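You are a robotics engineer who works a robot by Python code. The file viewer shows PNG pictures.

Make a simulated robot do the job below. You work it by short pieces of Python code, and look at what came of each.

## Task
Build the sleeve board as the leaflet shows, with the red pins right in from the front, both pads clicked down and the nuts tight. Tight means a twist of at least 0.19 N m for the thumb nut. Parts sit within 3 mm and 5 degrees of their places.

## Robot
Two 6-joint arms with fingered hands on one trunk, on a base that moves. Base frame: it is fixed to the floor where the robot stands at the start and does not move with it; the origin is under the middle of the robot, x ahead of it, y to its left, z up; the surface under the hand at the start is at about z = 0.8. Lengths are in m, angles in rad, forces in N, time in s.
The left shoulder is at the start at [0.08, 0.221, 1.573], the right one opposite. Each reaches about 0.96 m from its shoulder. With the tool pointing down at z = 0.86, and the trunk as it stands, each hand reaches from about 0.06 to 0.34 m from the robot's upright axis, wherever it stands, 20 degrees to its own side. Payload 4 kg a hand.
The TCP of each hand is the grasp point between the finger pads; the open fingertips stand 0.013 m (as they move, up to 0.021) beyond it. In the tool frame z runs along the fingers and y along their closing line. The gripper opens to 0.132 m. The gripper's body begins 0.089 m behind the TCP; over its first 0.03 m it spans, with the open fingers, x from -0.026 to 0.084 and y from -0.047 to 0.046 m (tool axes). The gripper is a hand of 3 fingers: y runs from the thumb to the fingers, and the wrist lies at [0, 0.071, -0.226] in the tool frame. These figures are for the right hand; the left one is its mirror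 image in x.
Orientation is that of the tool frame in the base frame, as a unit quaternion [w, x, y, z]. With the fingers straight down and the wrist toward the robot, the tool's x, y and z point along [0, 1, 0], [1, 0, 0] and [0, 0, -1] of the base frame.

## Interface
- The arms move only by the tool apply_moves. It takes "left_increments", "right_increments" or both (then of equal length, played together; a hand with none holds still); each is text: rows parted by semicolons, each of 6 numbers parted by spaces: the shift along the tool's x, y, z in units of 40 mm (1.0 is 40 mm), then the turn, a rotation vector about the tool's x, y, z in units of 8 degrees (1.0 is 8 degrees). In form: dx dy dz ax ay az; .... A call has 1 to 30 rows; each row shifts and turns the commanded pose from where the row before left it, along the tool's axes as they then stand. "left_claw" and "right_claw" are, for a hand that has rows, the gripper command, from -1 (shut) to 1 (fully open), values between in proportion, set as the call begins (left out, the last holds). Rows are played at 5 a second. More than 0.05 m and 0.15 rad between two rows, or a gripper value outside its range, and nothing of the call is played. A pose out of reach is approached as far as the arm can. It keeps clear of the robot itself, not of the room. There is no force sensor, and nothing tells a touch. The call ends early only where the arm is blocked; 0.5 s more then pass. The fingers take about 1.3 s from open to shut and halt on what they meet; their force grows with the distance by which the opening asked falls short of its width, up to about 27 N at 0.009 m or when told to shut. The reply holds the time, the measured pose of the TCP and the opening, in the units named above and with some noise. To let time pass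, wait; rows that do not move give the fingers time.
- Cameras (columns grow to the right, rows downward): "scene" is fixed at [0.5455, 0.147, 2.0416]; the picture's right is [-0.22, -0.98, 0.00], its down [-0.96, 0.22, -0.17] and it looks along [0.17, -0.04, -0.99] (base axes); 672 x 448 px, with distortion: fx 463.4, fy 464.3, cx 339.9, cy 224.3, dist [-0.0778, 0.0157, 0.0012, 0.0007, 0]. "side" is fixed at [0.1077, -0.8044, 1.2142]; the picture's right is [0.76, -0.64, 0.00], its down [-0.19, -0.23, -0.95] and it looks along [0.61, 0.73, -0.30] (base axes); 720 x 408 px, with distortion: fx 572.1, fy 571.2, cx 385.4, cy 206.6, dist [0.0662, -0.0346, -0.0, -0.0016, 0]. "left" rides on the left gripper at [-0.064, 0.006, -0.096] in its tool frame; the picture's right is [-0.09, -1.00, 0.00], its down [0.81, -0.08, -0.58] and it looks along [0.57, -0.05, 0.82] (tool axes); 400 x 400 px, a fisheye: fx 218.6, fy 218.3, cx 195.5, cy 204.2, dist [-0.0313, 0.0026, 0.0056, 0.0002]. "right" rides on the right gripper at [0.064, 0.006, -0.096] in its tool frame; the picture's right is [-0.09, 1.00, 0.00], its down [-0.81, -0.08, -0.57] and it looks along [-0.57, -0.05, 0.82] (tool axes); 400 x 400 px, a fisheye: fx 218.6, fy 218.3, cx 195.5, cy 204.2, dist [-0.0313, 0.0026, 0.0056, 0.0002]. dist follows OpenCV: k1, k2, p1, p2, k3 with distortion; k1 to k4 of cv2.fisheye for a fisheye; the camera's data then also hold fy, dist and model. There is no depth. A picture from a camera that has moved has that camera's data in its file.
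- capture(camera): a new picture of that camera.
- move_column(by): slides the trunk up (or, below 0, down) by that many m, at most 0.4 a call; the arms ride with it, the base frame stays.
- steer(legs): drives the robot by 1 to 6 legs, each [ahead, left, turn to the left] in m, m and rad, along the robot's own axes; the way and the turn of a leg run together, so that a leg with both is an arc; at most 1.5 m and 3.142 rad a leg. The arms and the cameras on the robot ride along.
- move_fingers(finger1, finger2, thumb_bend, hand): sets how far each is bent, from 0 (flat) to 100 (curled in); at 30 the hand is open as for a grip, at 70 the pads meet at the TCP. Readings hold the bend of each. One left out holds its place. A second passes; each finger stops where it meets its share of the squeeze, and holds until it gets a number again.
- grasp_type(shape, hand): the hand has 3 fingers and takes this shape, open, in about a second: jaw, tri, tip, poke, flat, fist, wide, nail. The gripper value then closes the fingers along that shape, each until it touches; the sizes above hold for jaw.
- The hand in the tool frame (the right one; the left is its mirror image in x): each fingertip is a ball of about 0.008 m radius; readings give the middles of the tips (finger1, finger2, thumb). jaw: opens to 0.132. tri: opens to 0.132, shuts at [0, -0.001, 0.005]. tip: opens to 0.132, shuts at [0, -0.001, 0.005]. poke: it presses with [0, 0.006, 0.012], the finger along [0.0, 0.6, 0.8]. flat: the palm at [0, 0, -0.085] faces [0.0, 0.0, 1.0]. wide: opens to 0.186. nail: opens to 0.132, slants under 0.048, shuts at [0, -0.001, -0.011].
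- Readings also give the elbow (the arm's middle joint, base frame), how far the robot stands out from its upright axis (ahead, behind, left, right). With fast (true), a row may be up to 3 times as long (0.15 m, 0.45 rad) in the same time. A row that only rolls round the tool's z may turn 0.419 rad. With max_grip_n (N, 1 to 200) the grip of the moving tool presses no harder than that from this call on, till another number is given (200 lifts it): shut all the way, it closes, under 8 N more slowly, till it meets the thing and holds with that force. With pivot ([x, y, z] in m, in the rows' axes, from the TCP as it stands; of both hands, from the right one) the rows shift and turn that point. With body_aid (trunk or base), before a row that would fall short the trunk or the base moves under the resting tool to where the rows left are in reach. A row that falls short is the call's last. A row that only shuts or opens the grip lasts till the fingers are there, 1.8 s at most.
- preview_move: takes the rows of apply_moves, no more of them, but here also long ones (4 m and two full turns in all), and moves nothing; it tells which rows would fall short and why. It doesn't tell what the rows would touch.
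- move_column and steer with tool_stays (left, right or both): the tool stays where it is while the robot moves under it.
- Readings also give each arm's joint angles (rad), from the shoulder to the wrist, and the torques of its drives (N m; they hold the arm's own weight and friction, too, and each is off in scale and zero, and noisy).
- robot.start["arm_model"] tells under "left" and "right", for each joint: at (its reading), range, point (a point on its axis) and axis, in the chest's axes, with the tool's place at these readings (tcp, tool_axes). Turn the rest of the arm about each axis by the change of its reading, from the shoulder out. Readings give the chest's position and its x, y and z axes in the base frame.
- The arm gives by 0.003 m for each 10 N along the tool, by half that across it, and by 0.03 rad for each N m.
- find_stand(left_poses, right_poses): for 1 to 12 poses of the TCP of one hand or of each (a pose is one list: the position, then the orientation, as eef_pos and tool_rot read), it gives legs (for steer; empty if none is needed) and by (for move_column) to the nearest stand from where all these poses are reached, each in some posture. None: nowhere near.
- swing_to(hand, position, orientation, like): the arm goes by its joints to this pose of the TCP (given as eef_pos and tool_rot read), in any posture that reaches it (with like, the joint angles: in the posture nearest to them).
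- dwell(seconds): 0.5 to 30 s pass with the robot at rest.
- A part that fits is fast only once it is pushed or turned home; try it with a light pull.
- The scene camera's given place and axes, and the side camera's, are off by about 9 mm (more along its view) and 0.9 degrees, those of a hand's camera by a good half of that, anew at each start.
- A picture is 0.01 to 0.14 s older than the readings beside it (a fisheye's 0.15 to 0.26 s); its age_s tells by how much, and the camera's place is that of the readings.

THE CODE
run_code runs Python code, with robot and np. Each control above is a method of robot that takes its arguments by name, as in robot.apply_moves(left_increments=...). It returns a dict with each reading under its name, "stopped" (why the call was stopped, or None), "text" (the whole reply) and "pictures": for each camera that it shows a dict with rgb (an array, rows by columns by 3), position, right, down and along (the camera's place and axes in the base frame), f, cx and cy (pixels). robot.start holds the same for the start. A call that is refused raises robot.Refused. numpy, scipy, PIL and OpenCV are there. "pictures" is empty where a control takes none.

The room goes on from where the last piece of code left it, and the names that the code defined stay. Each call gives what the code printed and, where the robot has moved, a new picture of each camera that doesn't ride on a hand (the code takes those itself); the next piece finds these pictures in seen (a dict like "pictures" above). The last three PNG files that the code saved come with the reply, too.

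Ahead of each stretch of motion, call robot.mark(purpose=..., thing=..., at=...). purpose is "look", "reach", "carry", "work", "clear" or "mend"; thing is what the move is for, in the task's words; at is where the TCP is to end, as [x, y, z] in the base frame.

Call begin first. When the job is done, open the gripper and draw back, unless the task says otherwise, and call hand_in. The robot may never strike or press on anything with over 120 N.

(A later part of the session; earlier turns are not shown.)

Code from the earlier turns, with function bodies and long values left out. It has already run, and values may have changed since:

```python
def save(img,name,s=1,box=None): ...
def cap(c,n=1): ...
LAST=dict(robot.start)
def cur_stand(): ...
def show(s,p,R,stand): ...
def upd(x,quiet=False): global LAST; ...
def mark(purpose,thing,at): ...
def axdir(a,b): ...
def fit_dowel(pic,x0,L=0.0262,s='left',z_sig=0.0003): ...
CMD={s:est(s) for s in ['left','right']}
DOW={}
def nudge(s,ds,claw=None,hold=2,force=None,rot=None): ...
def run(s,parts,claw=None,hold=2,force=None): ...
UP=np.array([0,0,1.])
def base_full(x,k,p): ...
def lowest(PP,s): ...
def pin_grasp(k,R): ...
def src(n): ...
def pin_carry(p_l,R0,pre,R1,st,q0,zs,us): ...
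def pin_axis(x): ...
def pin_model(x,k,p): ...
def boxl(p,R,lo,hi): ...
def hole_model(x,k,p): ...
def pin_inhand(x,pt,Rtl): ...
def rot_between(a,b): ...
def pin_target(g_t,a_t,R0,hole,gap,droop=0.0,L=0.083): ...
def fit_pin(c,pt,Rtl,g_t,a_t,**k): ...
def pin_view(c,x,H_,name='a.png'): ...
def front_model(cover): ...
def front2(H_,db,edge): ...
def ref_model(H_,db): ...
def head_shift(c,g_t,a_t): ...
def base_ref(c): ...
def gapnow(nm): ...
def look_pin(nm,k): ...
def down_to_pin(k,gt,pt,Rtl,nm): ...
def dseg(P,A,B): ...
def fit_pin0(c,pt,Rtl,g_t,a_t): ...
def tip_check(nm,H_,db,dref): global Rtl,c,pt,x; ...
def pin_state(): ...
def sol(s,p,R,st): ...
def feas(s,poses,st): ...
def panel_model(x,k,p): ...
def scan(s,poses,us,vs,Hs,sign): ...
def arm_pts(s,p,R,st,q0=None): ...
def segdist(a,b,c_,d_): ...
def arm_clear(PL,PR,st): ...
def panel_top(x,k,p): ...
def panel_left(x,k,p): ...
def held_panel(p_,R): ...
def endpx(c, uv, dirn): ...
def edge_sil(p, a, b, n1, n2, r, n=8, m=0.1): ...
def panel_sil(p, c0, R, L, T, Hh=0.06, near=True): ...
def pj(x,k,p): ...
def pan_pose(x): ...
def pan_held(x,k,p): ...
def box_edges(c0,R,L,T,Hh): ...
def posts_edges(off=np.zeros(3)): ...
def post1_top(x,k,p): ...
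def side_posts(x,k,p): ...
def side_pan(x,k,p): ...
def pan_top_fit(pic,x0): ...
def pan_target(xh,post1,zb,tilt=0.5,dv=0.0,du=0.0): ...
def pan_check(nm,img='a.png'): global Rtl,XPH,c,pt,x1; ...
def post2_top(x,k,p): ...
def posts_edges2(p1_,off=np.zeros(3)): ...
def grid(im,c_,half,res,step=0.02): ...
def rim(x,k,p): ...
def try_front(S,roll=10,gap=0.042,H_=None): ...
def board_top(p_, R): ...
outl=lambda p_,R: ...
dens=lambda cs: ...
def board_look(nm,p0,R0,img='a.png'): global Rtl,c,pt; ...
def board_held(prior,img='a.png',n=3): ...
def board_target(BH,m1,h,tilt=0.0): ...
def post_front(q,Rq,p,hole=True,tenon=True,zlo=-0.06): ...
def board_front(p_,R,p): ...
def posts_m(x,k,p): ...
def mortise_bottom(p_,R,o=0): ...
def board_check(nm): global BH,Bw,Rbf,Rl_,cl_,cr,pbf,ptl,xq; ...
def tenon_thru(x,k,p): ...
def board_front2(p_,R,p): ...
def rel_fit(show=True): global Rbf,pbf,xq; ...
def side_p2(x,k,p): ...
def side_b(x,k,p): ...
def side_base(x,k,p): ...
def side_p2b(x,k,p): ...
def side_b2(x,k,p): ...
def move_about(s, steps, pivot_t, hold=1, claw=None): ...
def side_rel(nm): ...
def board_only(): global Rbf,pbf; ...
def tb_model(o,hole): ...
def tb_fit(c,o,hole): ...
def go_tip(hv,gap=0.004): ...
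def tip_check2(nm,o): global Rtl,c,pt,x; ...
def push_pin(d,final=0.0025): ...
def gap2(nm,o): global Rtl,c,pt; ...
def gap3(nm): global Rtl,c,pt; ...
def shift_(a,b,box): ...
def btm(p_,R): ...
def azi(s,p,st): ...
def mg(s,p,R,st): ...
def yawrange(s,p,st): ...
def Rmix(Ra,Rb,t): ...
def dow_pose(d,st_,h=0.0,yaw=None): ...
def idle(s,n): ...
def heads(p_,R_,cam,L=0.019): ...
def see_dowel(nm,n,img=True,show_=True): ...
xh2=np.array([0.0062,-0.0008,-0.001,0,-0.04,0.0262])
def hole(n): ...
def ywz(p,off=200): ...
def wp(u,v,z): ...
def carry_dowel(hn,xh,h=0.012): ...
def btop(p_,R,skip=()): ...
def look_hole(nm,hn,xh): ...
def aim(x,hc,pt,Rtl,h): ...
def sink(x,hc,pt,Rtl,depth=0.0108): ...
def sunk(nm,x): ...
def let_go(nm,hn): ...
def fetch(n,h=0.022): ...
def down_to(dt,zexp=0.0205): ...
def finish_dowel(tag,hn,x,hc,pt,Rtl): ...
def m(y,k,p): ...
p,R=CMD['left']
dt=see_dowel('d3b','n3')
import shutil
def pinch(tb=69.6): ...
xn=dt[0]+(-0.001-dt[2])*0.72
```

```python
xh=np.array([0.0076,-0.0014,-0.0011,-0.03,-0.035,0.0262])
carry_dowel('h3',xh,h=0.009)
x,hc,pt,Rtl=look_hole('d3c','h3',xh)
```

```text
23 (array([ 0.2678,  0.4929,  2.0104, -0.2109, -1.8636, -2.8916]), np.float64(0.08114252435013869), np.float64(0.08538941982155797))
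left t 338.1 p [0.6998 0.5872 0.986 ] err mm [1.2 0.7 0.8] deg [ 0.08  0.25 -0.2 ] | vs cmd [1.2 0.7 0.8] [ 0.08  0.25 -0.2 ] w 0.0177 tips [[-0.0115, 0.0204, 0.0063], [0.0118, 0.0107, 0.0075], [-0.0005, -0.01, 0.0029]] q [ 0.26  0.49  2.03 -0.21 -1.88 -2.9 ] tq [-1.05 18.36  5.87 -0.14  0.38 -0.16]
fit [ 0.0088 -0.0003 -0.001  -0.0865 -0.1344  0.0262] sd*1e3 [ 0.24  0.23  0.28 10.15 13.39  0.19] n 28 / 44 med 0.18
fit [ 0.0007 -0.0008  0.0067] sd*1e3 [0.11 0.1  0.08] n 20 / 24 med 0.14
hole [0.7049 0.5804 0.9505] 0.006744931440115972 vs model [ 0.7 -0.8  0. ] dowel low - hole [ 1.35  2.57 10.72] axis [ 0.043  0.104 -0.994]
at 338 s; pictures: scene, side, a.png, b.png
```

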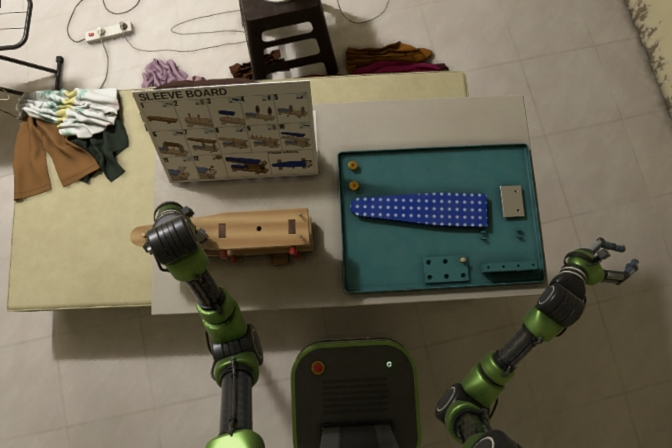

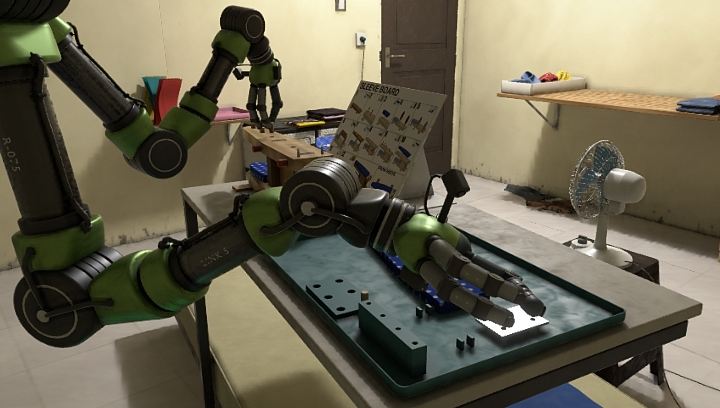

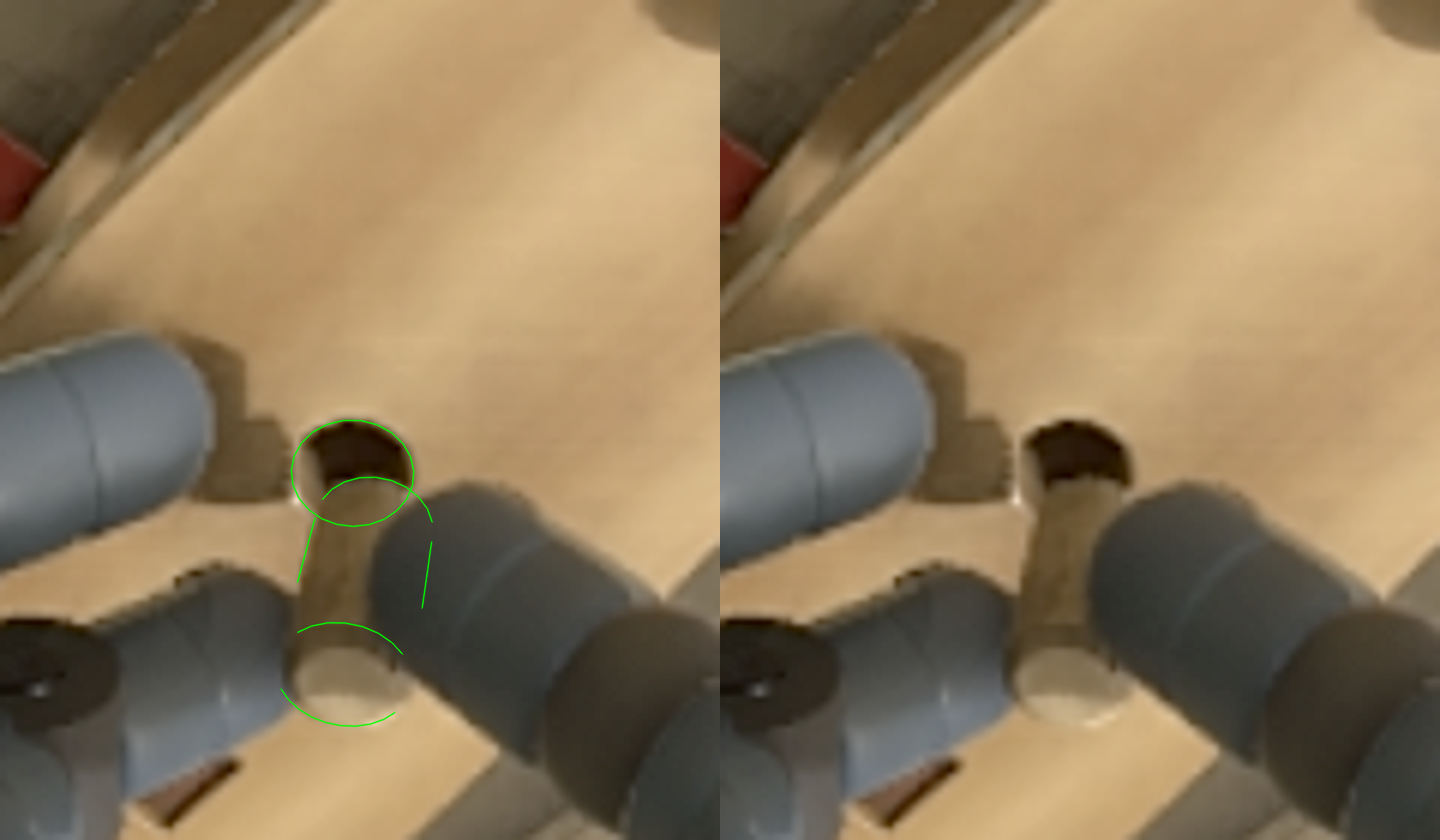

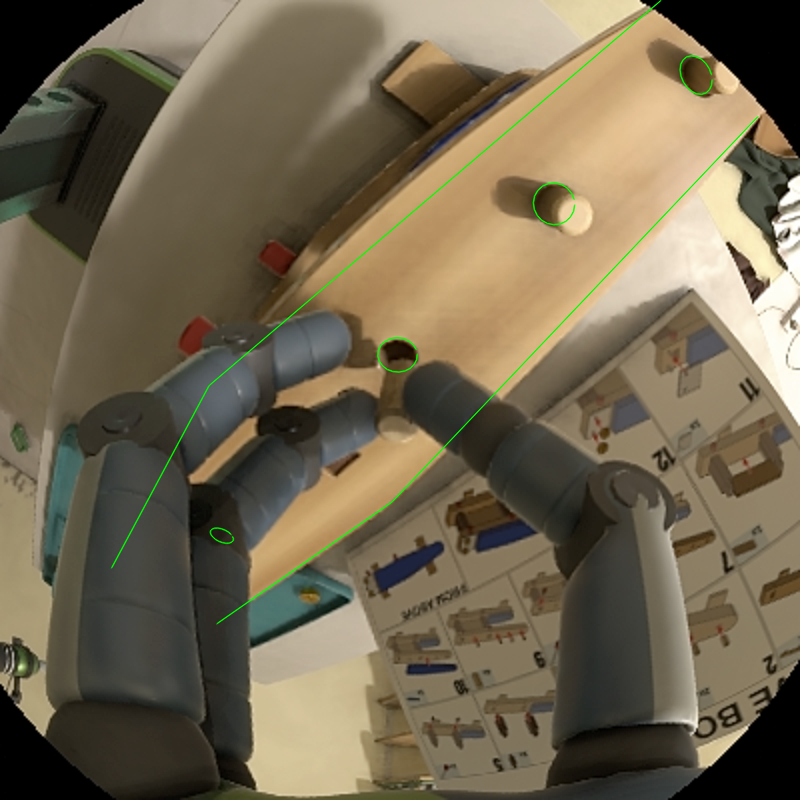

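```python
def finish_dowel(tag,hn,x,hc,pt,Rtl):
    bias=Rtl@np.array([-0.0007,0,0]); bias[2]=0
    tg,Rg=aim(x,hc+bias,pt,Rtl,0.0035); show('left',tg,Rg,cur_stand())
    run('left',[([(tg,Rg)],dict(n=2,ease=0))],hold=2)
    x,hc,pt,Rtl=look_hole(tag+'1',hn,x); shutil.copy('a.png','b.png'); hc=hc+bias
    ax=Rtl@axdir(x[3],x[4]); low=pt+Rtl@(x[:3]+axdir(x[3],x[4])*0.0265)
    if np.hypot(*(low-hc)[:2])>0.002 or np.hypot(*ax[:2])>0.06: print('NOT centred'); return x,hc,pt,Rtl
    sink(x,hc,pt,Rtl,0.009); sunk(tag+'2',x); return x,hc,pt,Rtl
x,hc,pt,Rtl=finish_dowel('d3d','h3',x,hc,pt,Rtl)
```

```text
left [0.6979 0.5871 0.9777] [ 0.31  0.51  1.96 -0.11 -1.91 -2.85] m 0.10 B m -0.17 elb [0.42 0.51 0.96]
left t 338.9 p [0.6981 0.5876 0.978 ] err mm [0.2 0.5 0.3] deg [0.14 0.06 0.24] | vs cmd [0.2 0.5 0.3] [0.14 0.06 0.24] w 0.0177 tips [[-0.0115, 0.0204, 0.0063], [0.0118, 0.0107, 0.0075], [-0.0005, -0.01, 0.0029]] q [ 0.31  0.52  1.98 -0.12 -1.92 -2.85] tq [-0.31 19.28  6.01  0.17  0.32 -0.06]
fit [ 0.0086  0.0003 -0.001  -0.0794 -0.1732  0.0262] sd*1e3 [ 0.26  0.25  0.29 11.52 15.09  0.2 ] n 24 / 44 med 0.29
fit [-0.0005  0.0013  0.0067] sd*1e3 [0.19 0.14 0.14] n 14 / 24 med 0.11
hole [0.7038 0.5825 0.9505] 0.006664834214172405 vs model [-0.5  1.3  0. ] dowel low - hole [ 0.46 -1.29  1.76] axis [ 0.036  0.018 -0.999]
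NOT centred
at 339 s; pictures: scene, side, a.png, b.png
```

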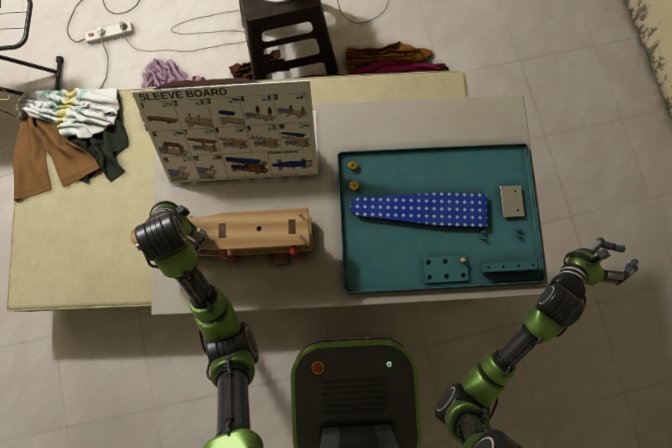

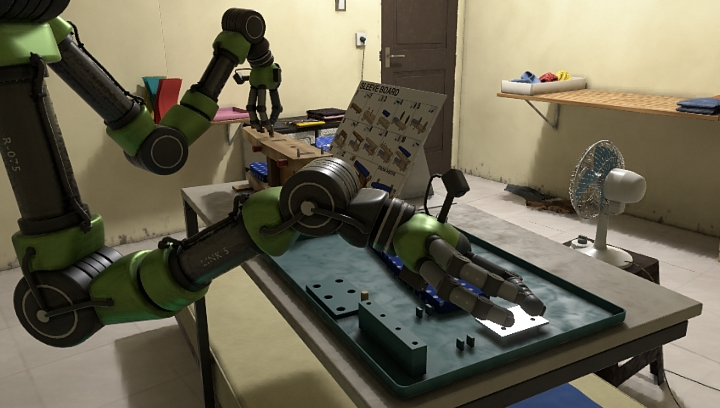

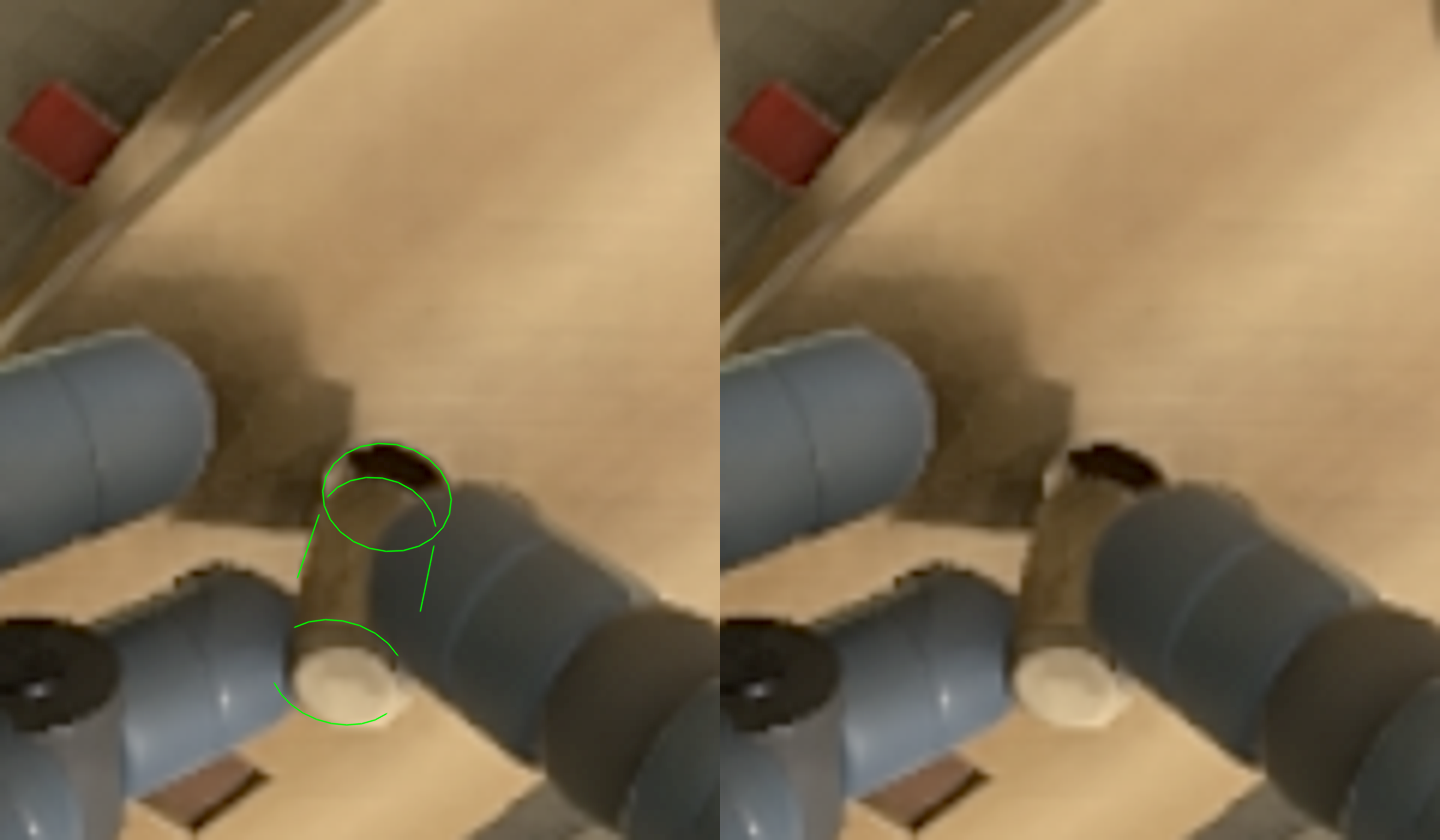

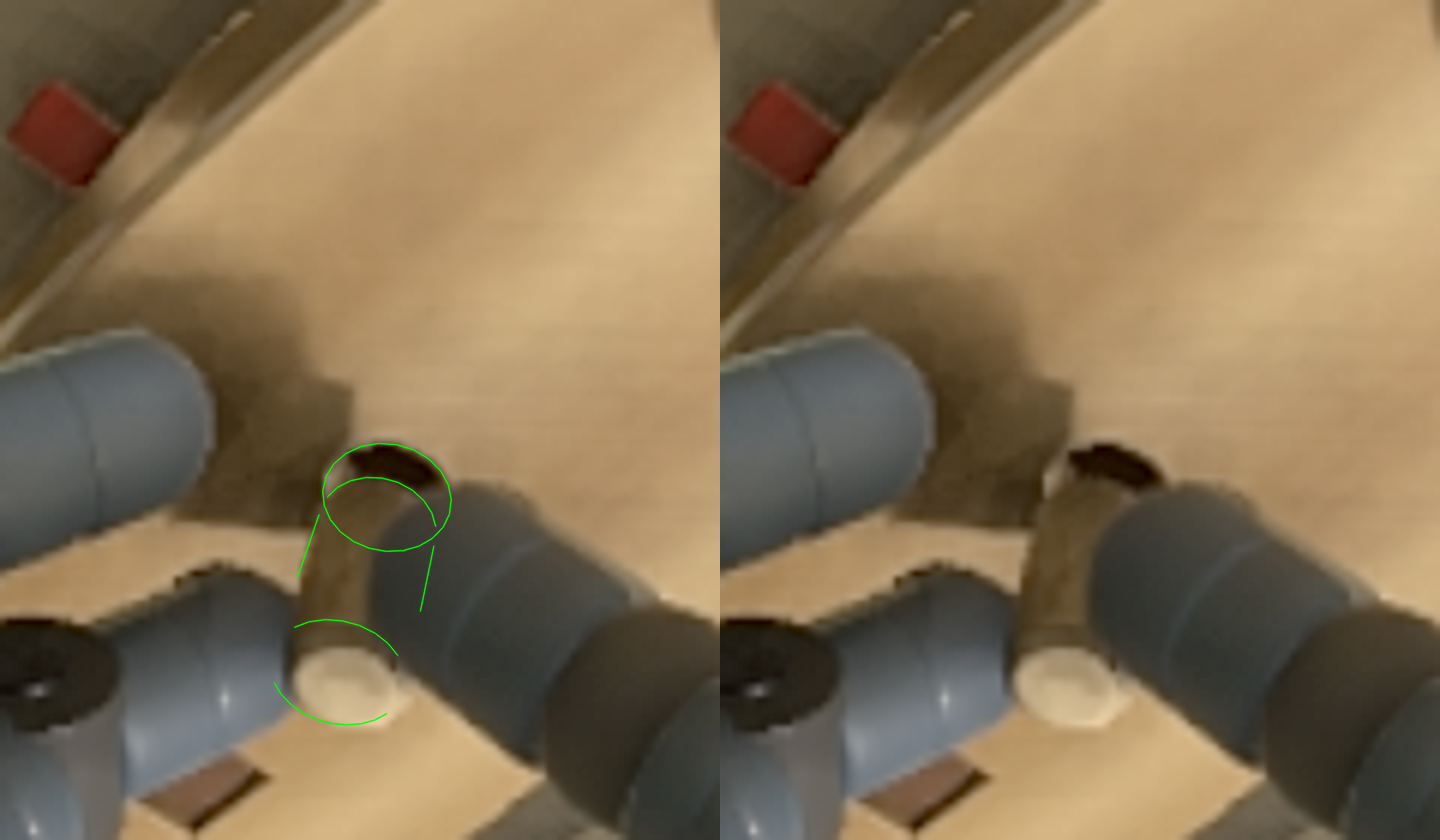

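```python
mark('carry','dowel',CMD['left'][0]-UP*0.012)
nudge('left',[[-0.0006,0.0014,-0.001]]+[[0,0,-0.00275]]*4,hold=2); sunk('d3d2',x)
```

```text
left t 340.4 p [0.6983 0.5882 0.9657]  | vs cmd [ 1.  -0.2  0. ] [0.14 0.02 0.21] w 0.0175 tips [[-0.0115, 0.0204, 0.0063], [0.0125, 0.0098, 0.0062], [-0.0005, -0.0103, 0.0017]] q [ 0.31  0.49  1.97 -0.11 -1.89 -2.85] tq [-0.17 18.35  5.45  0.11  0.57 -0.22]
top moved in hand [ 2.02 -1.3 ] top z above board 16.198089172006046
at 340 s; pictures: scene, side, a.png
```

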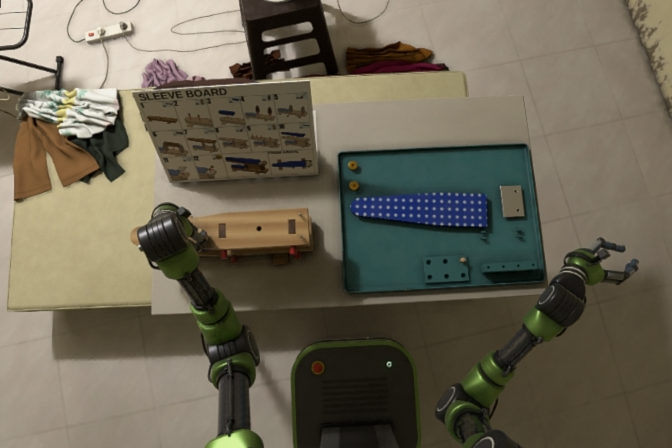

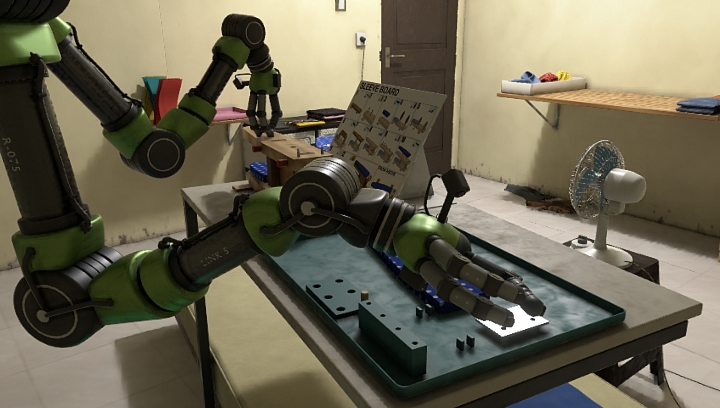

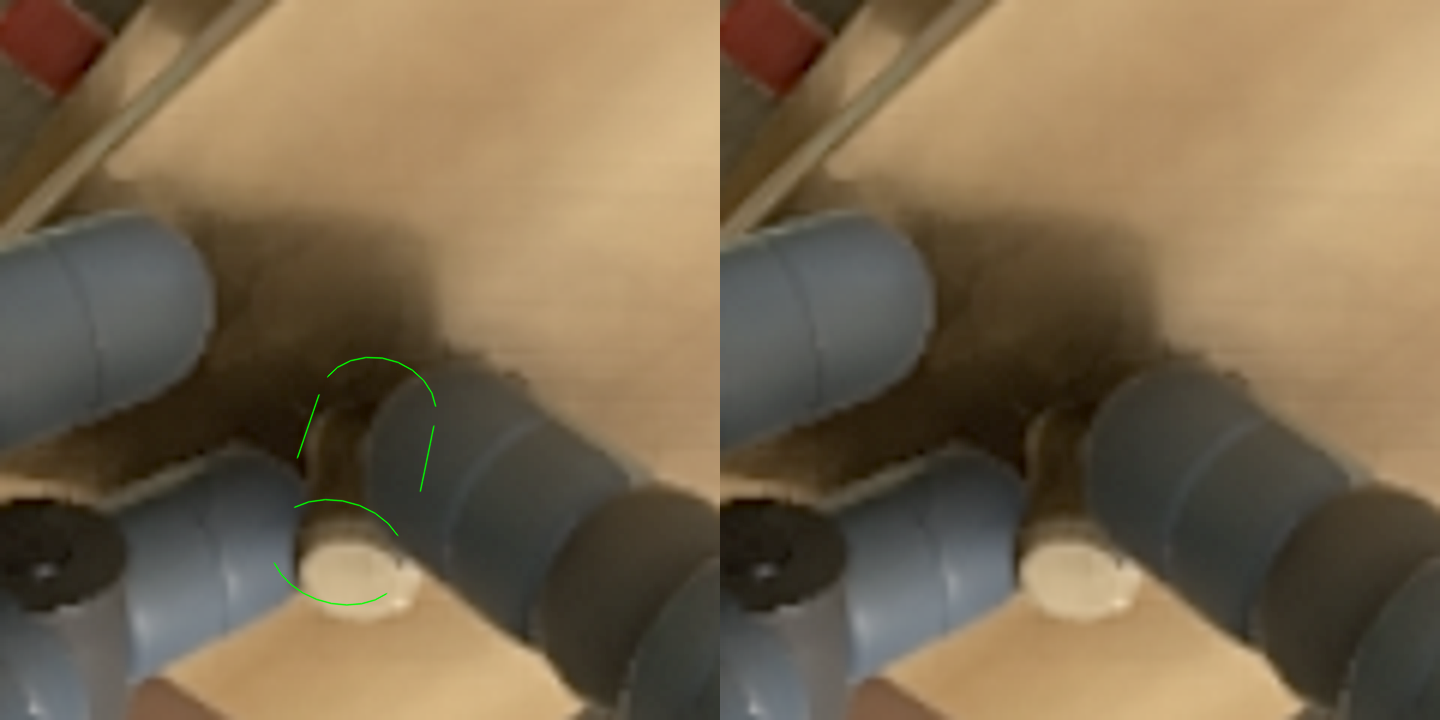

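```python
y=let_go('d3e','h3'); shutil.copy('a.png','b.png')
if abs(y[2]-0.0152)<0.0015:
    fetch('f3'); dt=see_dowel('d4a','f3')
```

```text
left t 341.6 p [0.6975 0.5886 0.9677]  | vs cmd [0.2 0.2 2. ] [0.14 0.02 0.2 ] w 0.0274 tips [[-0.0124, 0.022, 0.0054], [0.0116, 0.0204, 0.0056], [0.0004, -0.0225, 0.0028]] q [ 0.31  0.49  1.97 -0.11 -1.9  -2.85] tq [-0.65 17.89  4.97 -0.21  0.52 -0.26]
fit [ 0.0001  0.0019  0.0172  0.0004 -0.001 ] sd*1e3 [0.16 0.19 0.41 0.25 0.29] n 37 / 44 med 0.37
at 342 s; pictures: scene, side, a.png, b.png
```

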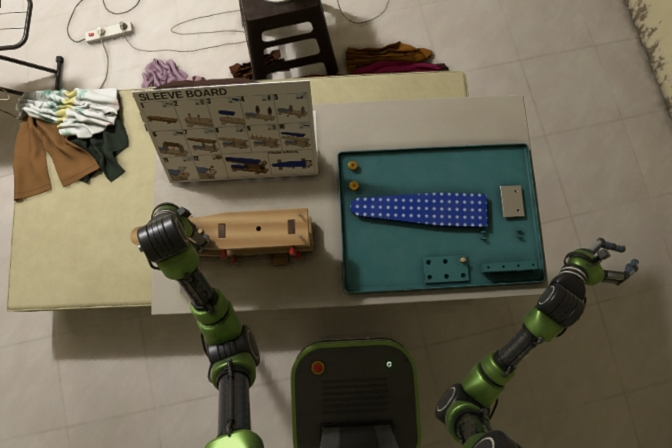

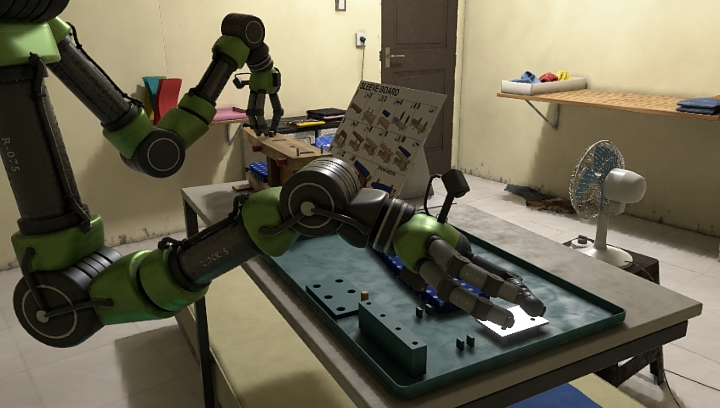

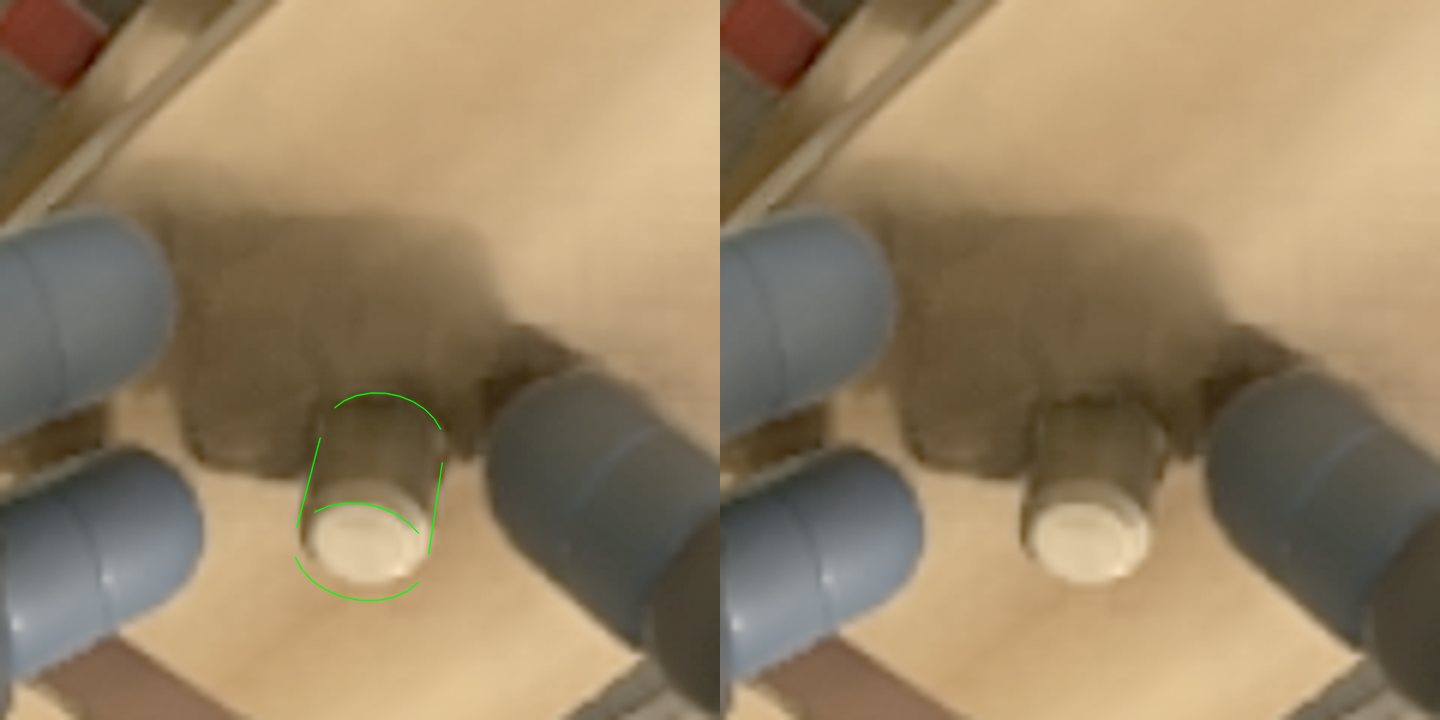

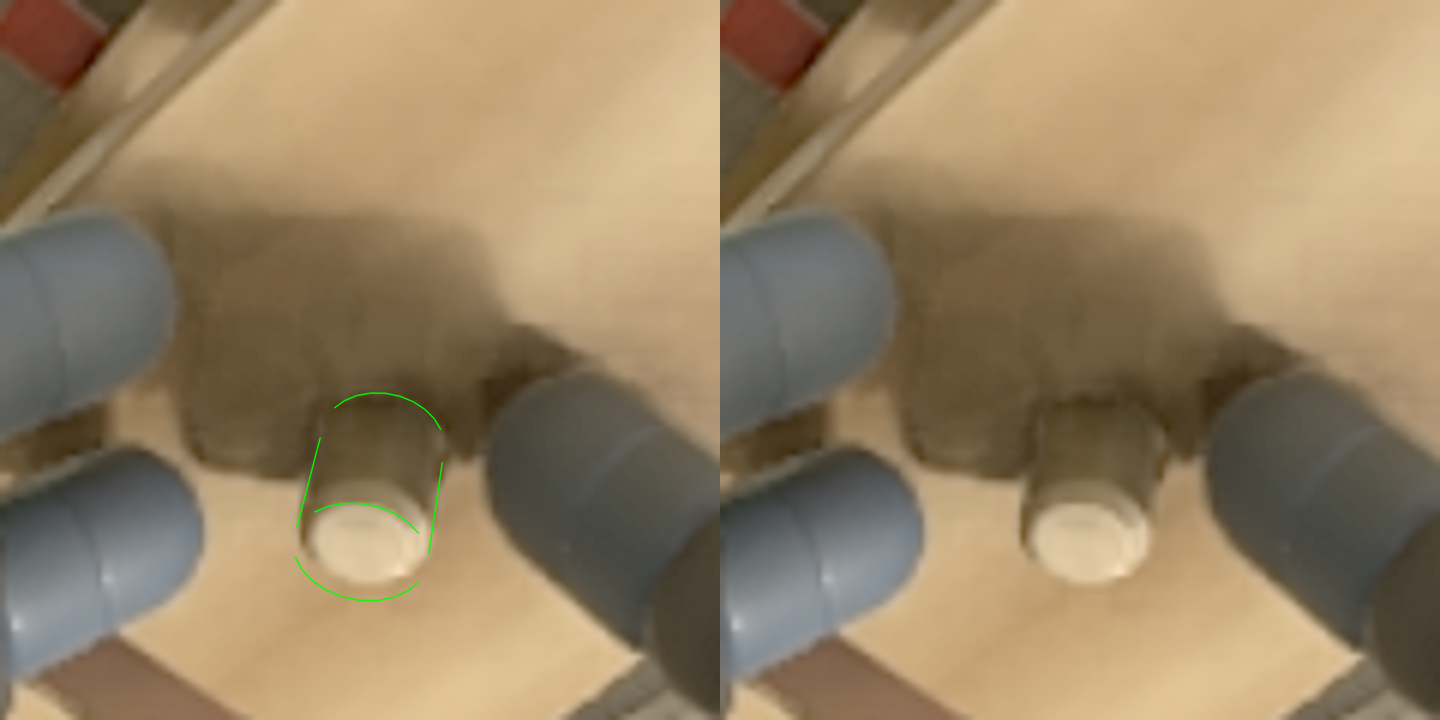

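```python
DOW['f3']=np.array([0.6138,-0.0758,0.8299])
fetch('f3'); dt=see_dowel('d4a','f3')
```

```text
21 (array([-0.9401,  0.6339,  1.2911, -0.2498, -1.2749, -2.7677]), np.float64(0.07194312720050511), np.float64(0.10607687131013714))
left t 347.4 p [ 0.6185 -0.0691  0.8519] err mm [1.4 2.  1.5] deg [ 0.1   0.28 -0.09] | vs cmd [1.4 2.  1.5] [ 0.1   0.28 -0.09] w 0.0241 tips [[-0.0124, 0.0193, 0.0054], [0.0116, 0.0204, 0.0056], [0.0, -0.0217, 0.0043]] q [-0.94  0.63  1.31 -0.25 -1.29 -2.77] tq [ 0.09 22.8   8.71 -0.16  0.41 -0.12]
fit [ 0.6125 -0.0752  0.8299  0.006   0.0185] sd*1e3 [0.11 0.18 0.3  0.05 0.32] n 36 / 36 med 0.12
dowel in tool [ 8.1  0.8 21.6]
at 347 s; pictures: scene, side, a.png
```

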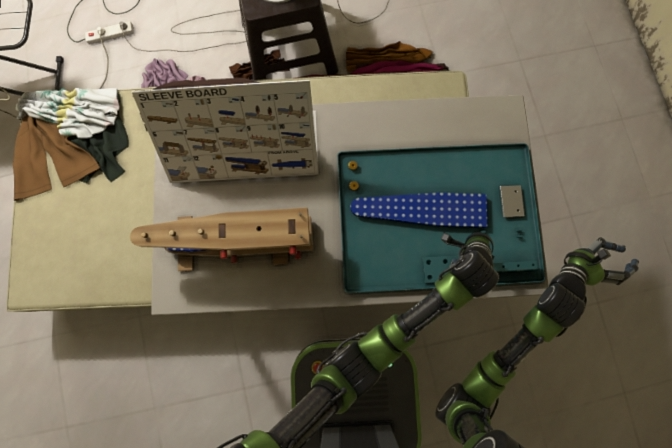

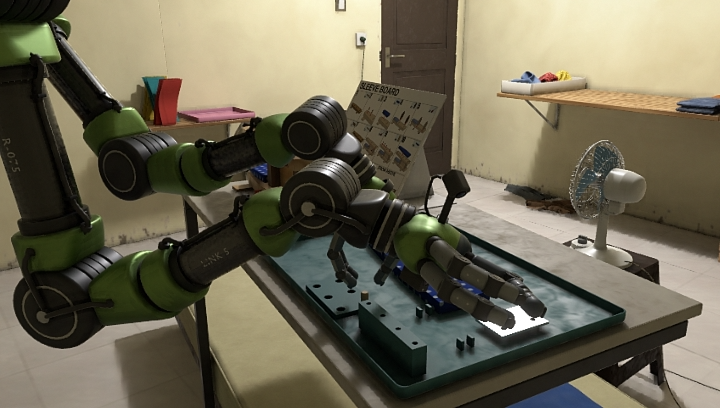

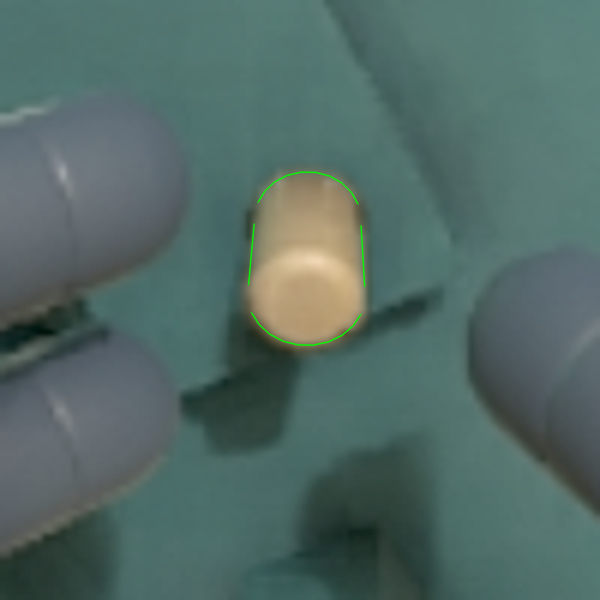

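```python
p,R=CMD['left']; run('left',[([(p+R@np.array([0.0032,0.0,0.0218]),R)],dict(n=3,ease=0))],hold=2)
dt=see_dowel('d4b','f3'); shutil.copy('a.png','b.png')
xn=dt[0]+(-0.001-dt[2])*0.72; print('x at z=-1',xn)
if abs(xn-0.0055)<0.0012 and abs(dt[1])<0.0011: xg=pinch()
```

```text
left t 348.5 p [ 0.6173 -0.0733  0.8286] err mm [ 1.9  0.4 -0. ] deg [ 0.13  0.3  -0.06] | vs cmd [ 1.9  0.4 -0. ] [ 0.13  0.3  -0.06] w 0.0241 tips [[-0.0124, 0.0193, 0.0054], [0.0116, 0.0204, 0.0056], [0.0, -0.0217, 0.0043]] q [-0.95  0.62  1.26 -0.26 -1.24 -2.75] tq [-0.34 22.45  7.7  -0.15  0.4  -0.07]
fit [ 0.6143 -0.0757  0.8299  0.0058  0.0185] sd*1e3 [0.11 0.2  0.3  0.05 0.28] n 36 / 36 med 0.18
dowel in tool [ 2.8  1.7 -2.1]
x at z=-1 0.003516635695529172
at 349 s; pictures: scene, side, a.png, b.png
```

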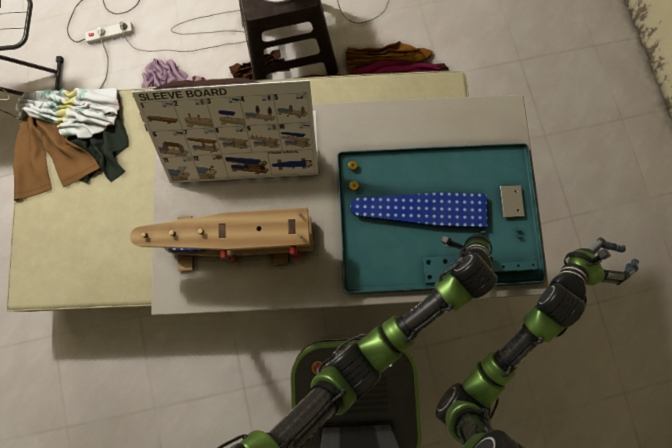

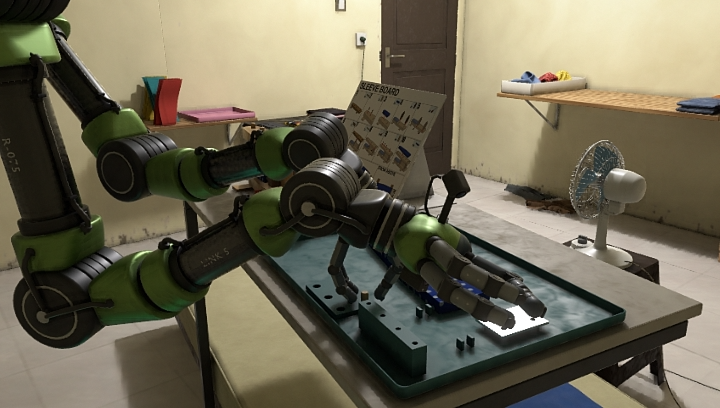

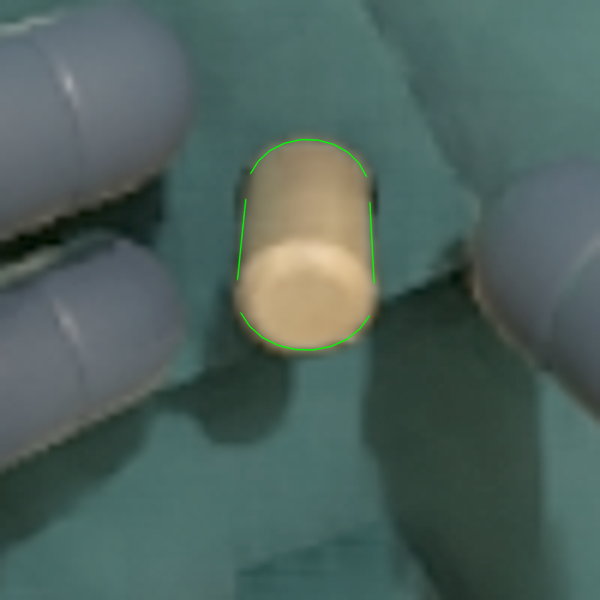

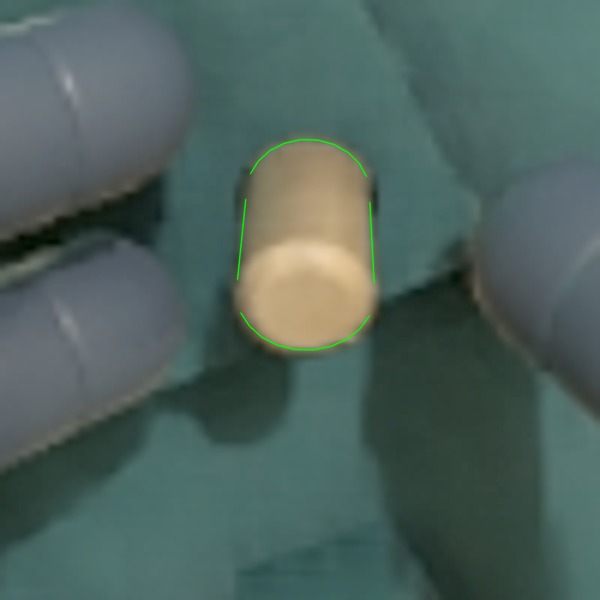

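```python
p,R=CMD['left']; nudge('left',[R@np.array([-0.0019,0.0018,-0.0004])],hold=2)
dt=see_dowel('d4b2','f3'); shutil.copy('a.png','b.png')
xn=dt[0]+(-0.001-dt[2])*0.72; print('x at z=-1',xn)
if abs(xn-0.0056)<0.0012 and abs(dt[1])<0.0011: xg=pinch()
```

```text
left t 349.2 p [ 0.616  -0.0702  0.8304]  | vs cmd [1.2 0.9 1.4] [ 0.09  0.28 -0.02] w 0.0241 tips [[-0.0124, 0.0193, 0.0054], [0.0116, 0.0204, 0.0056], [0.0, -0.0217, 0.0043]] q [-0.95  0.61  1.28 -0.26 -1.24 -2.76] tq [-0.49 21.78  8.33 -0.17  0.4  -0.23]
fit [ 0.6128 -0.0757  0.83    0.006   0.0192] sd*1e3 [0.11 0.21 0.3  0.05 0.27] n 36 / 36 med 0.16
dowel in tool [ 6.4 -0.6  0.1]
x at z=-1 0.005577101681513276
tips [[-0.0124, 0.0193, 0.0054], [0.0122, 0.0089, 0.0056], [0.0001, -0.0126, 0.0052]] dist 24.7 [63.0, 69.0, 70.0]
fit [ 0.0067 -0.0026 -0.0007  0.1231  0.0088  0.0261] sd*1e3 [0.22 0.15 0.29 8.65 8.42 0.2 ] n 32 / 44 med 0.48
at 351 s; pictures: scene, side, b.png, a.png
```

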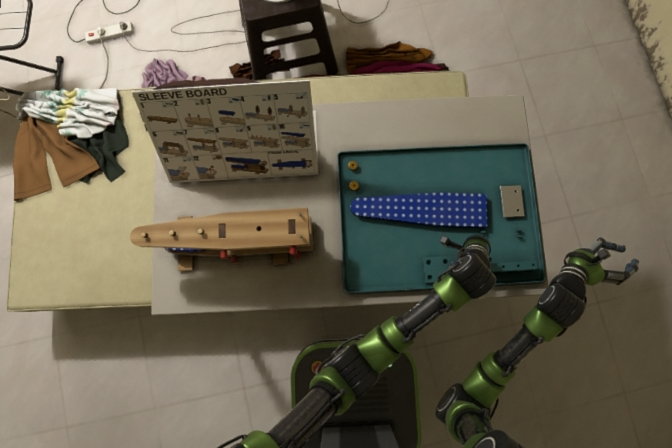

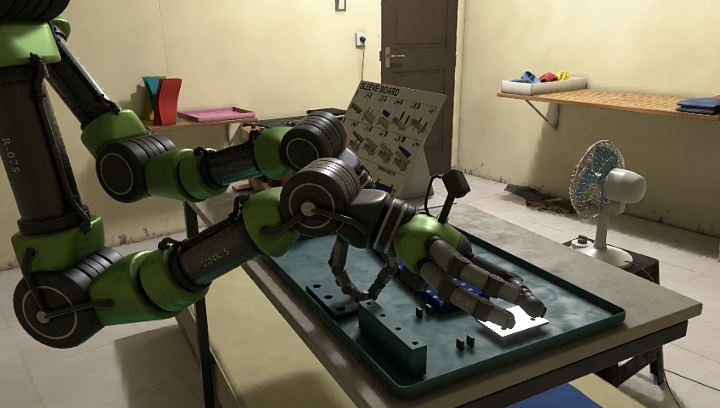

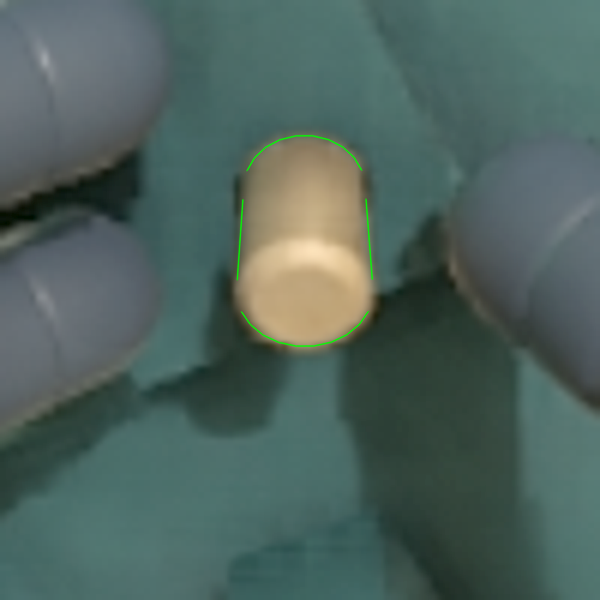

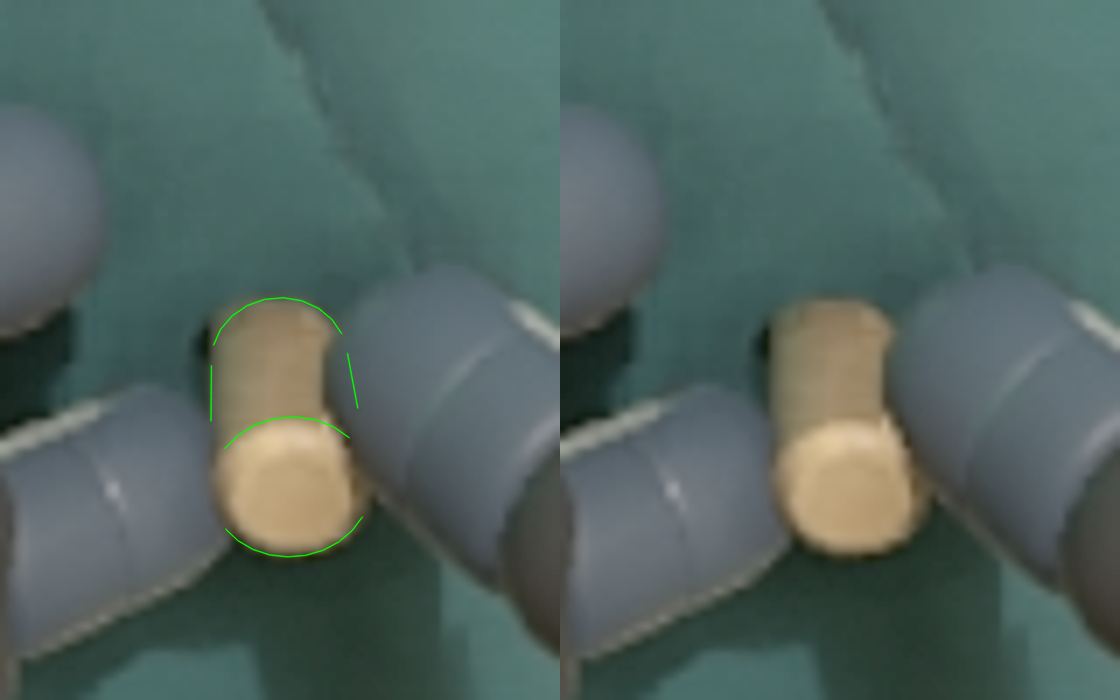

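```python
xh=np.array([0.007,-0.002,-0.0011,-0.02,-0.03,0.0262])
carry_dowel('h4',xh,h=0.009)
x,hc,pt,Rtl=look_hole('d4c','h4',xh)
```

```text
19 (array([-0.0232,  0.4569,  2.08  , -0.2269, -1.8948, -2.9024]), np.float64(0.07096746198680415), np.float64(0.09220990010235264))
left t 355.6 p [0.7007 0.4472 0.9832] err mm [-0.6  0.1 -2.1] deg [0.19 0.28 0.03] | vs cmd [-0.6  0.1 -2.1] [0.19 0.28 0.03] w 0.0183 tips [[-0.0124, 0.0193, 0.0054], [0.0122, 0.0089, 0.0056], [0.0002, -0.011, 0.0051]] q [-0.03  0.45  2.1  -0.23 -1.9  -2.91] tq [-0.98 17.    5.   -0.23  0.53 -0.17]
fit [ 0.0066 -0.0017 -0.0011  0.009  -0.0118  0.0262] sd*1e3 [ 0.27  0.18  0.29 10.55 10.39  0.2 ] n 31 / 44 med 0.25
fit [-0.0012 -0.0007  0.0069] sd*1e3 [0.1  0.12 0.08] n 19 / 24 med 0.16
hole [0.7044 0.4405 0.9505] 0.006902833406852603 vs model [-1.2 -0.7  0. ] dowel low - hole [-0.47  0.24  6.64] axis [-0.013 -0.031 -0.999]
at 356 s; pictures: scene, side, a.png, b.png
```

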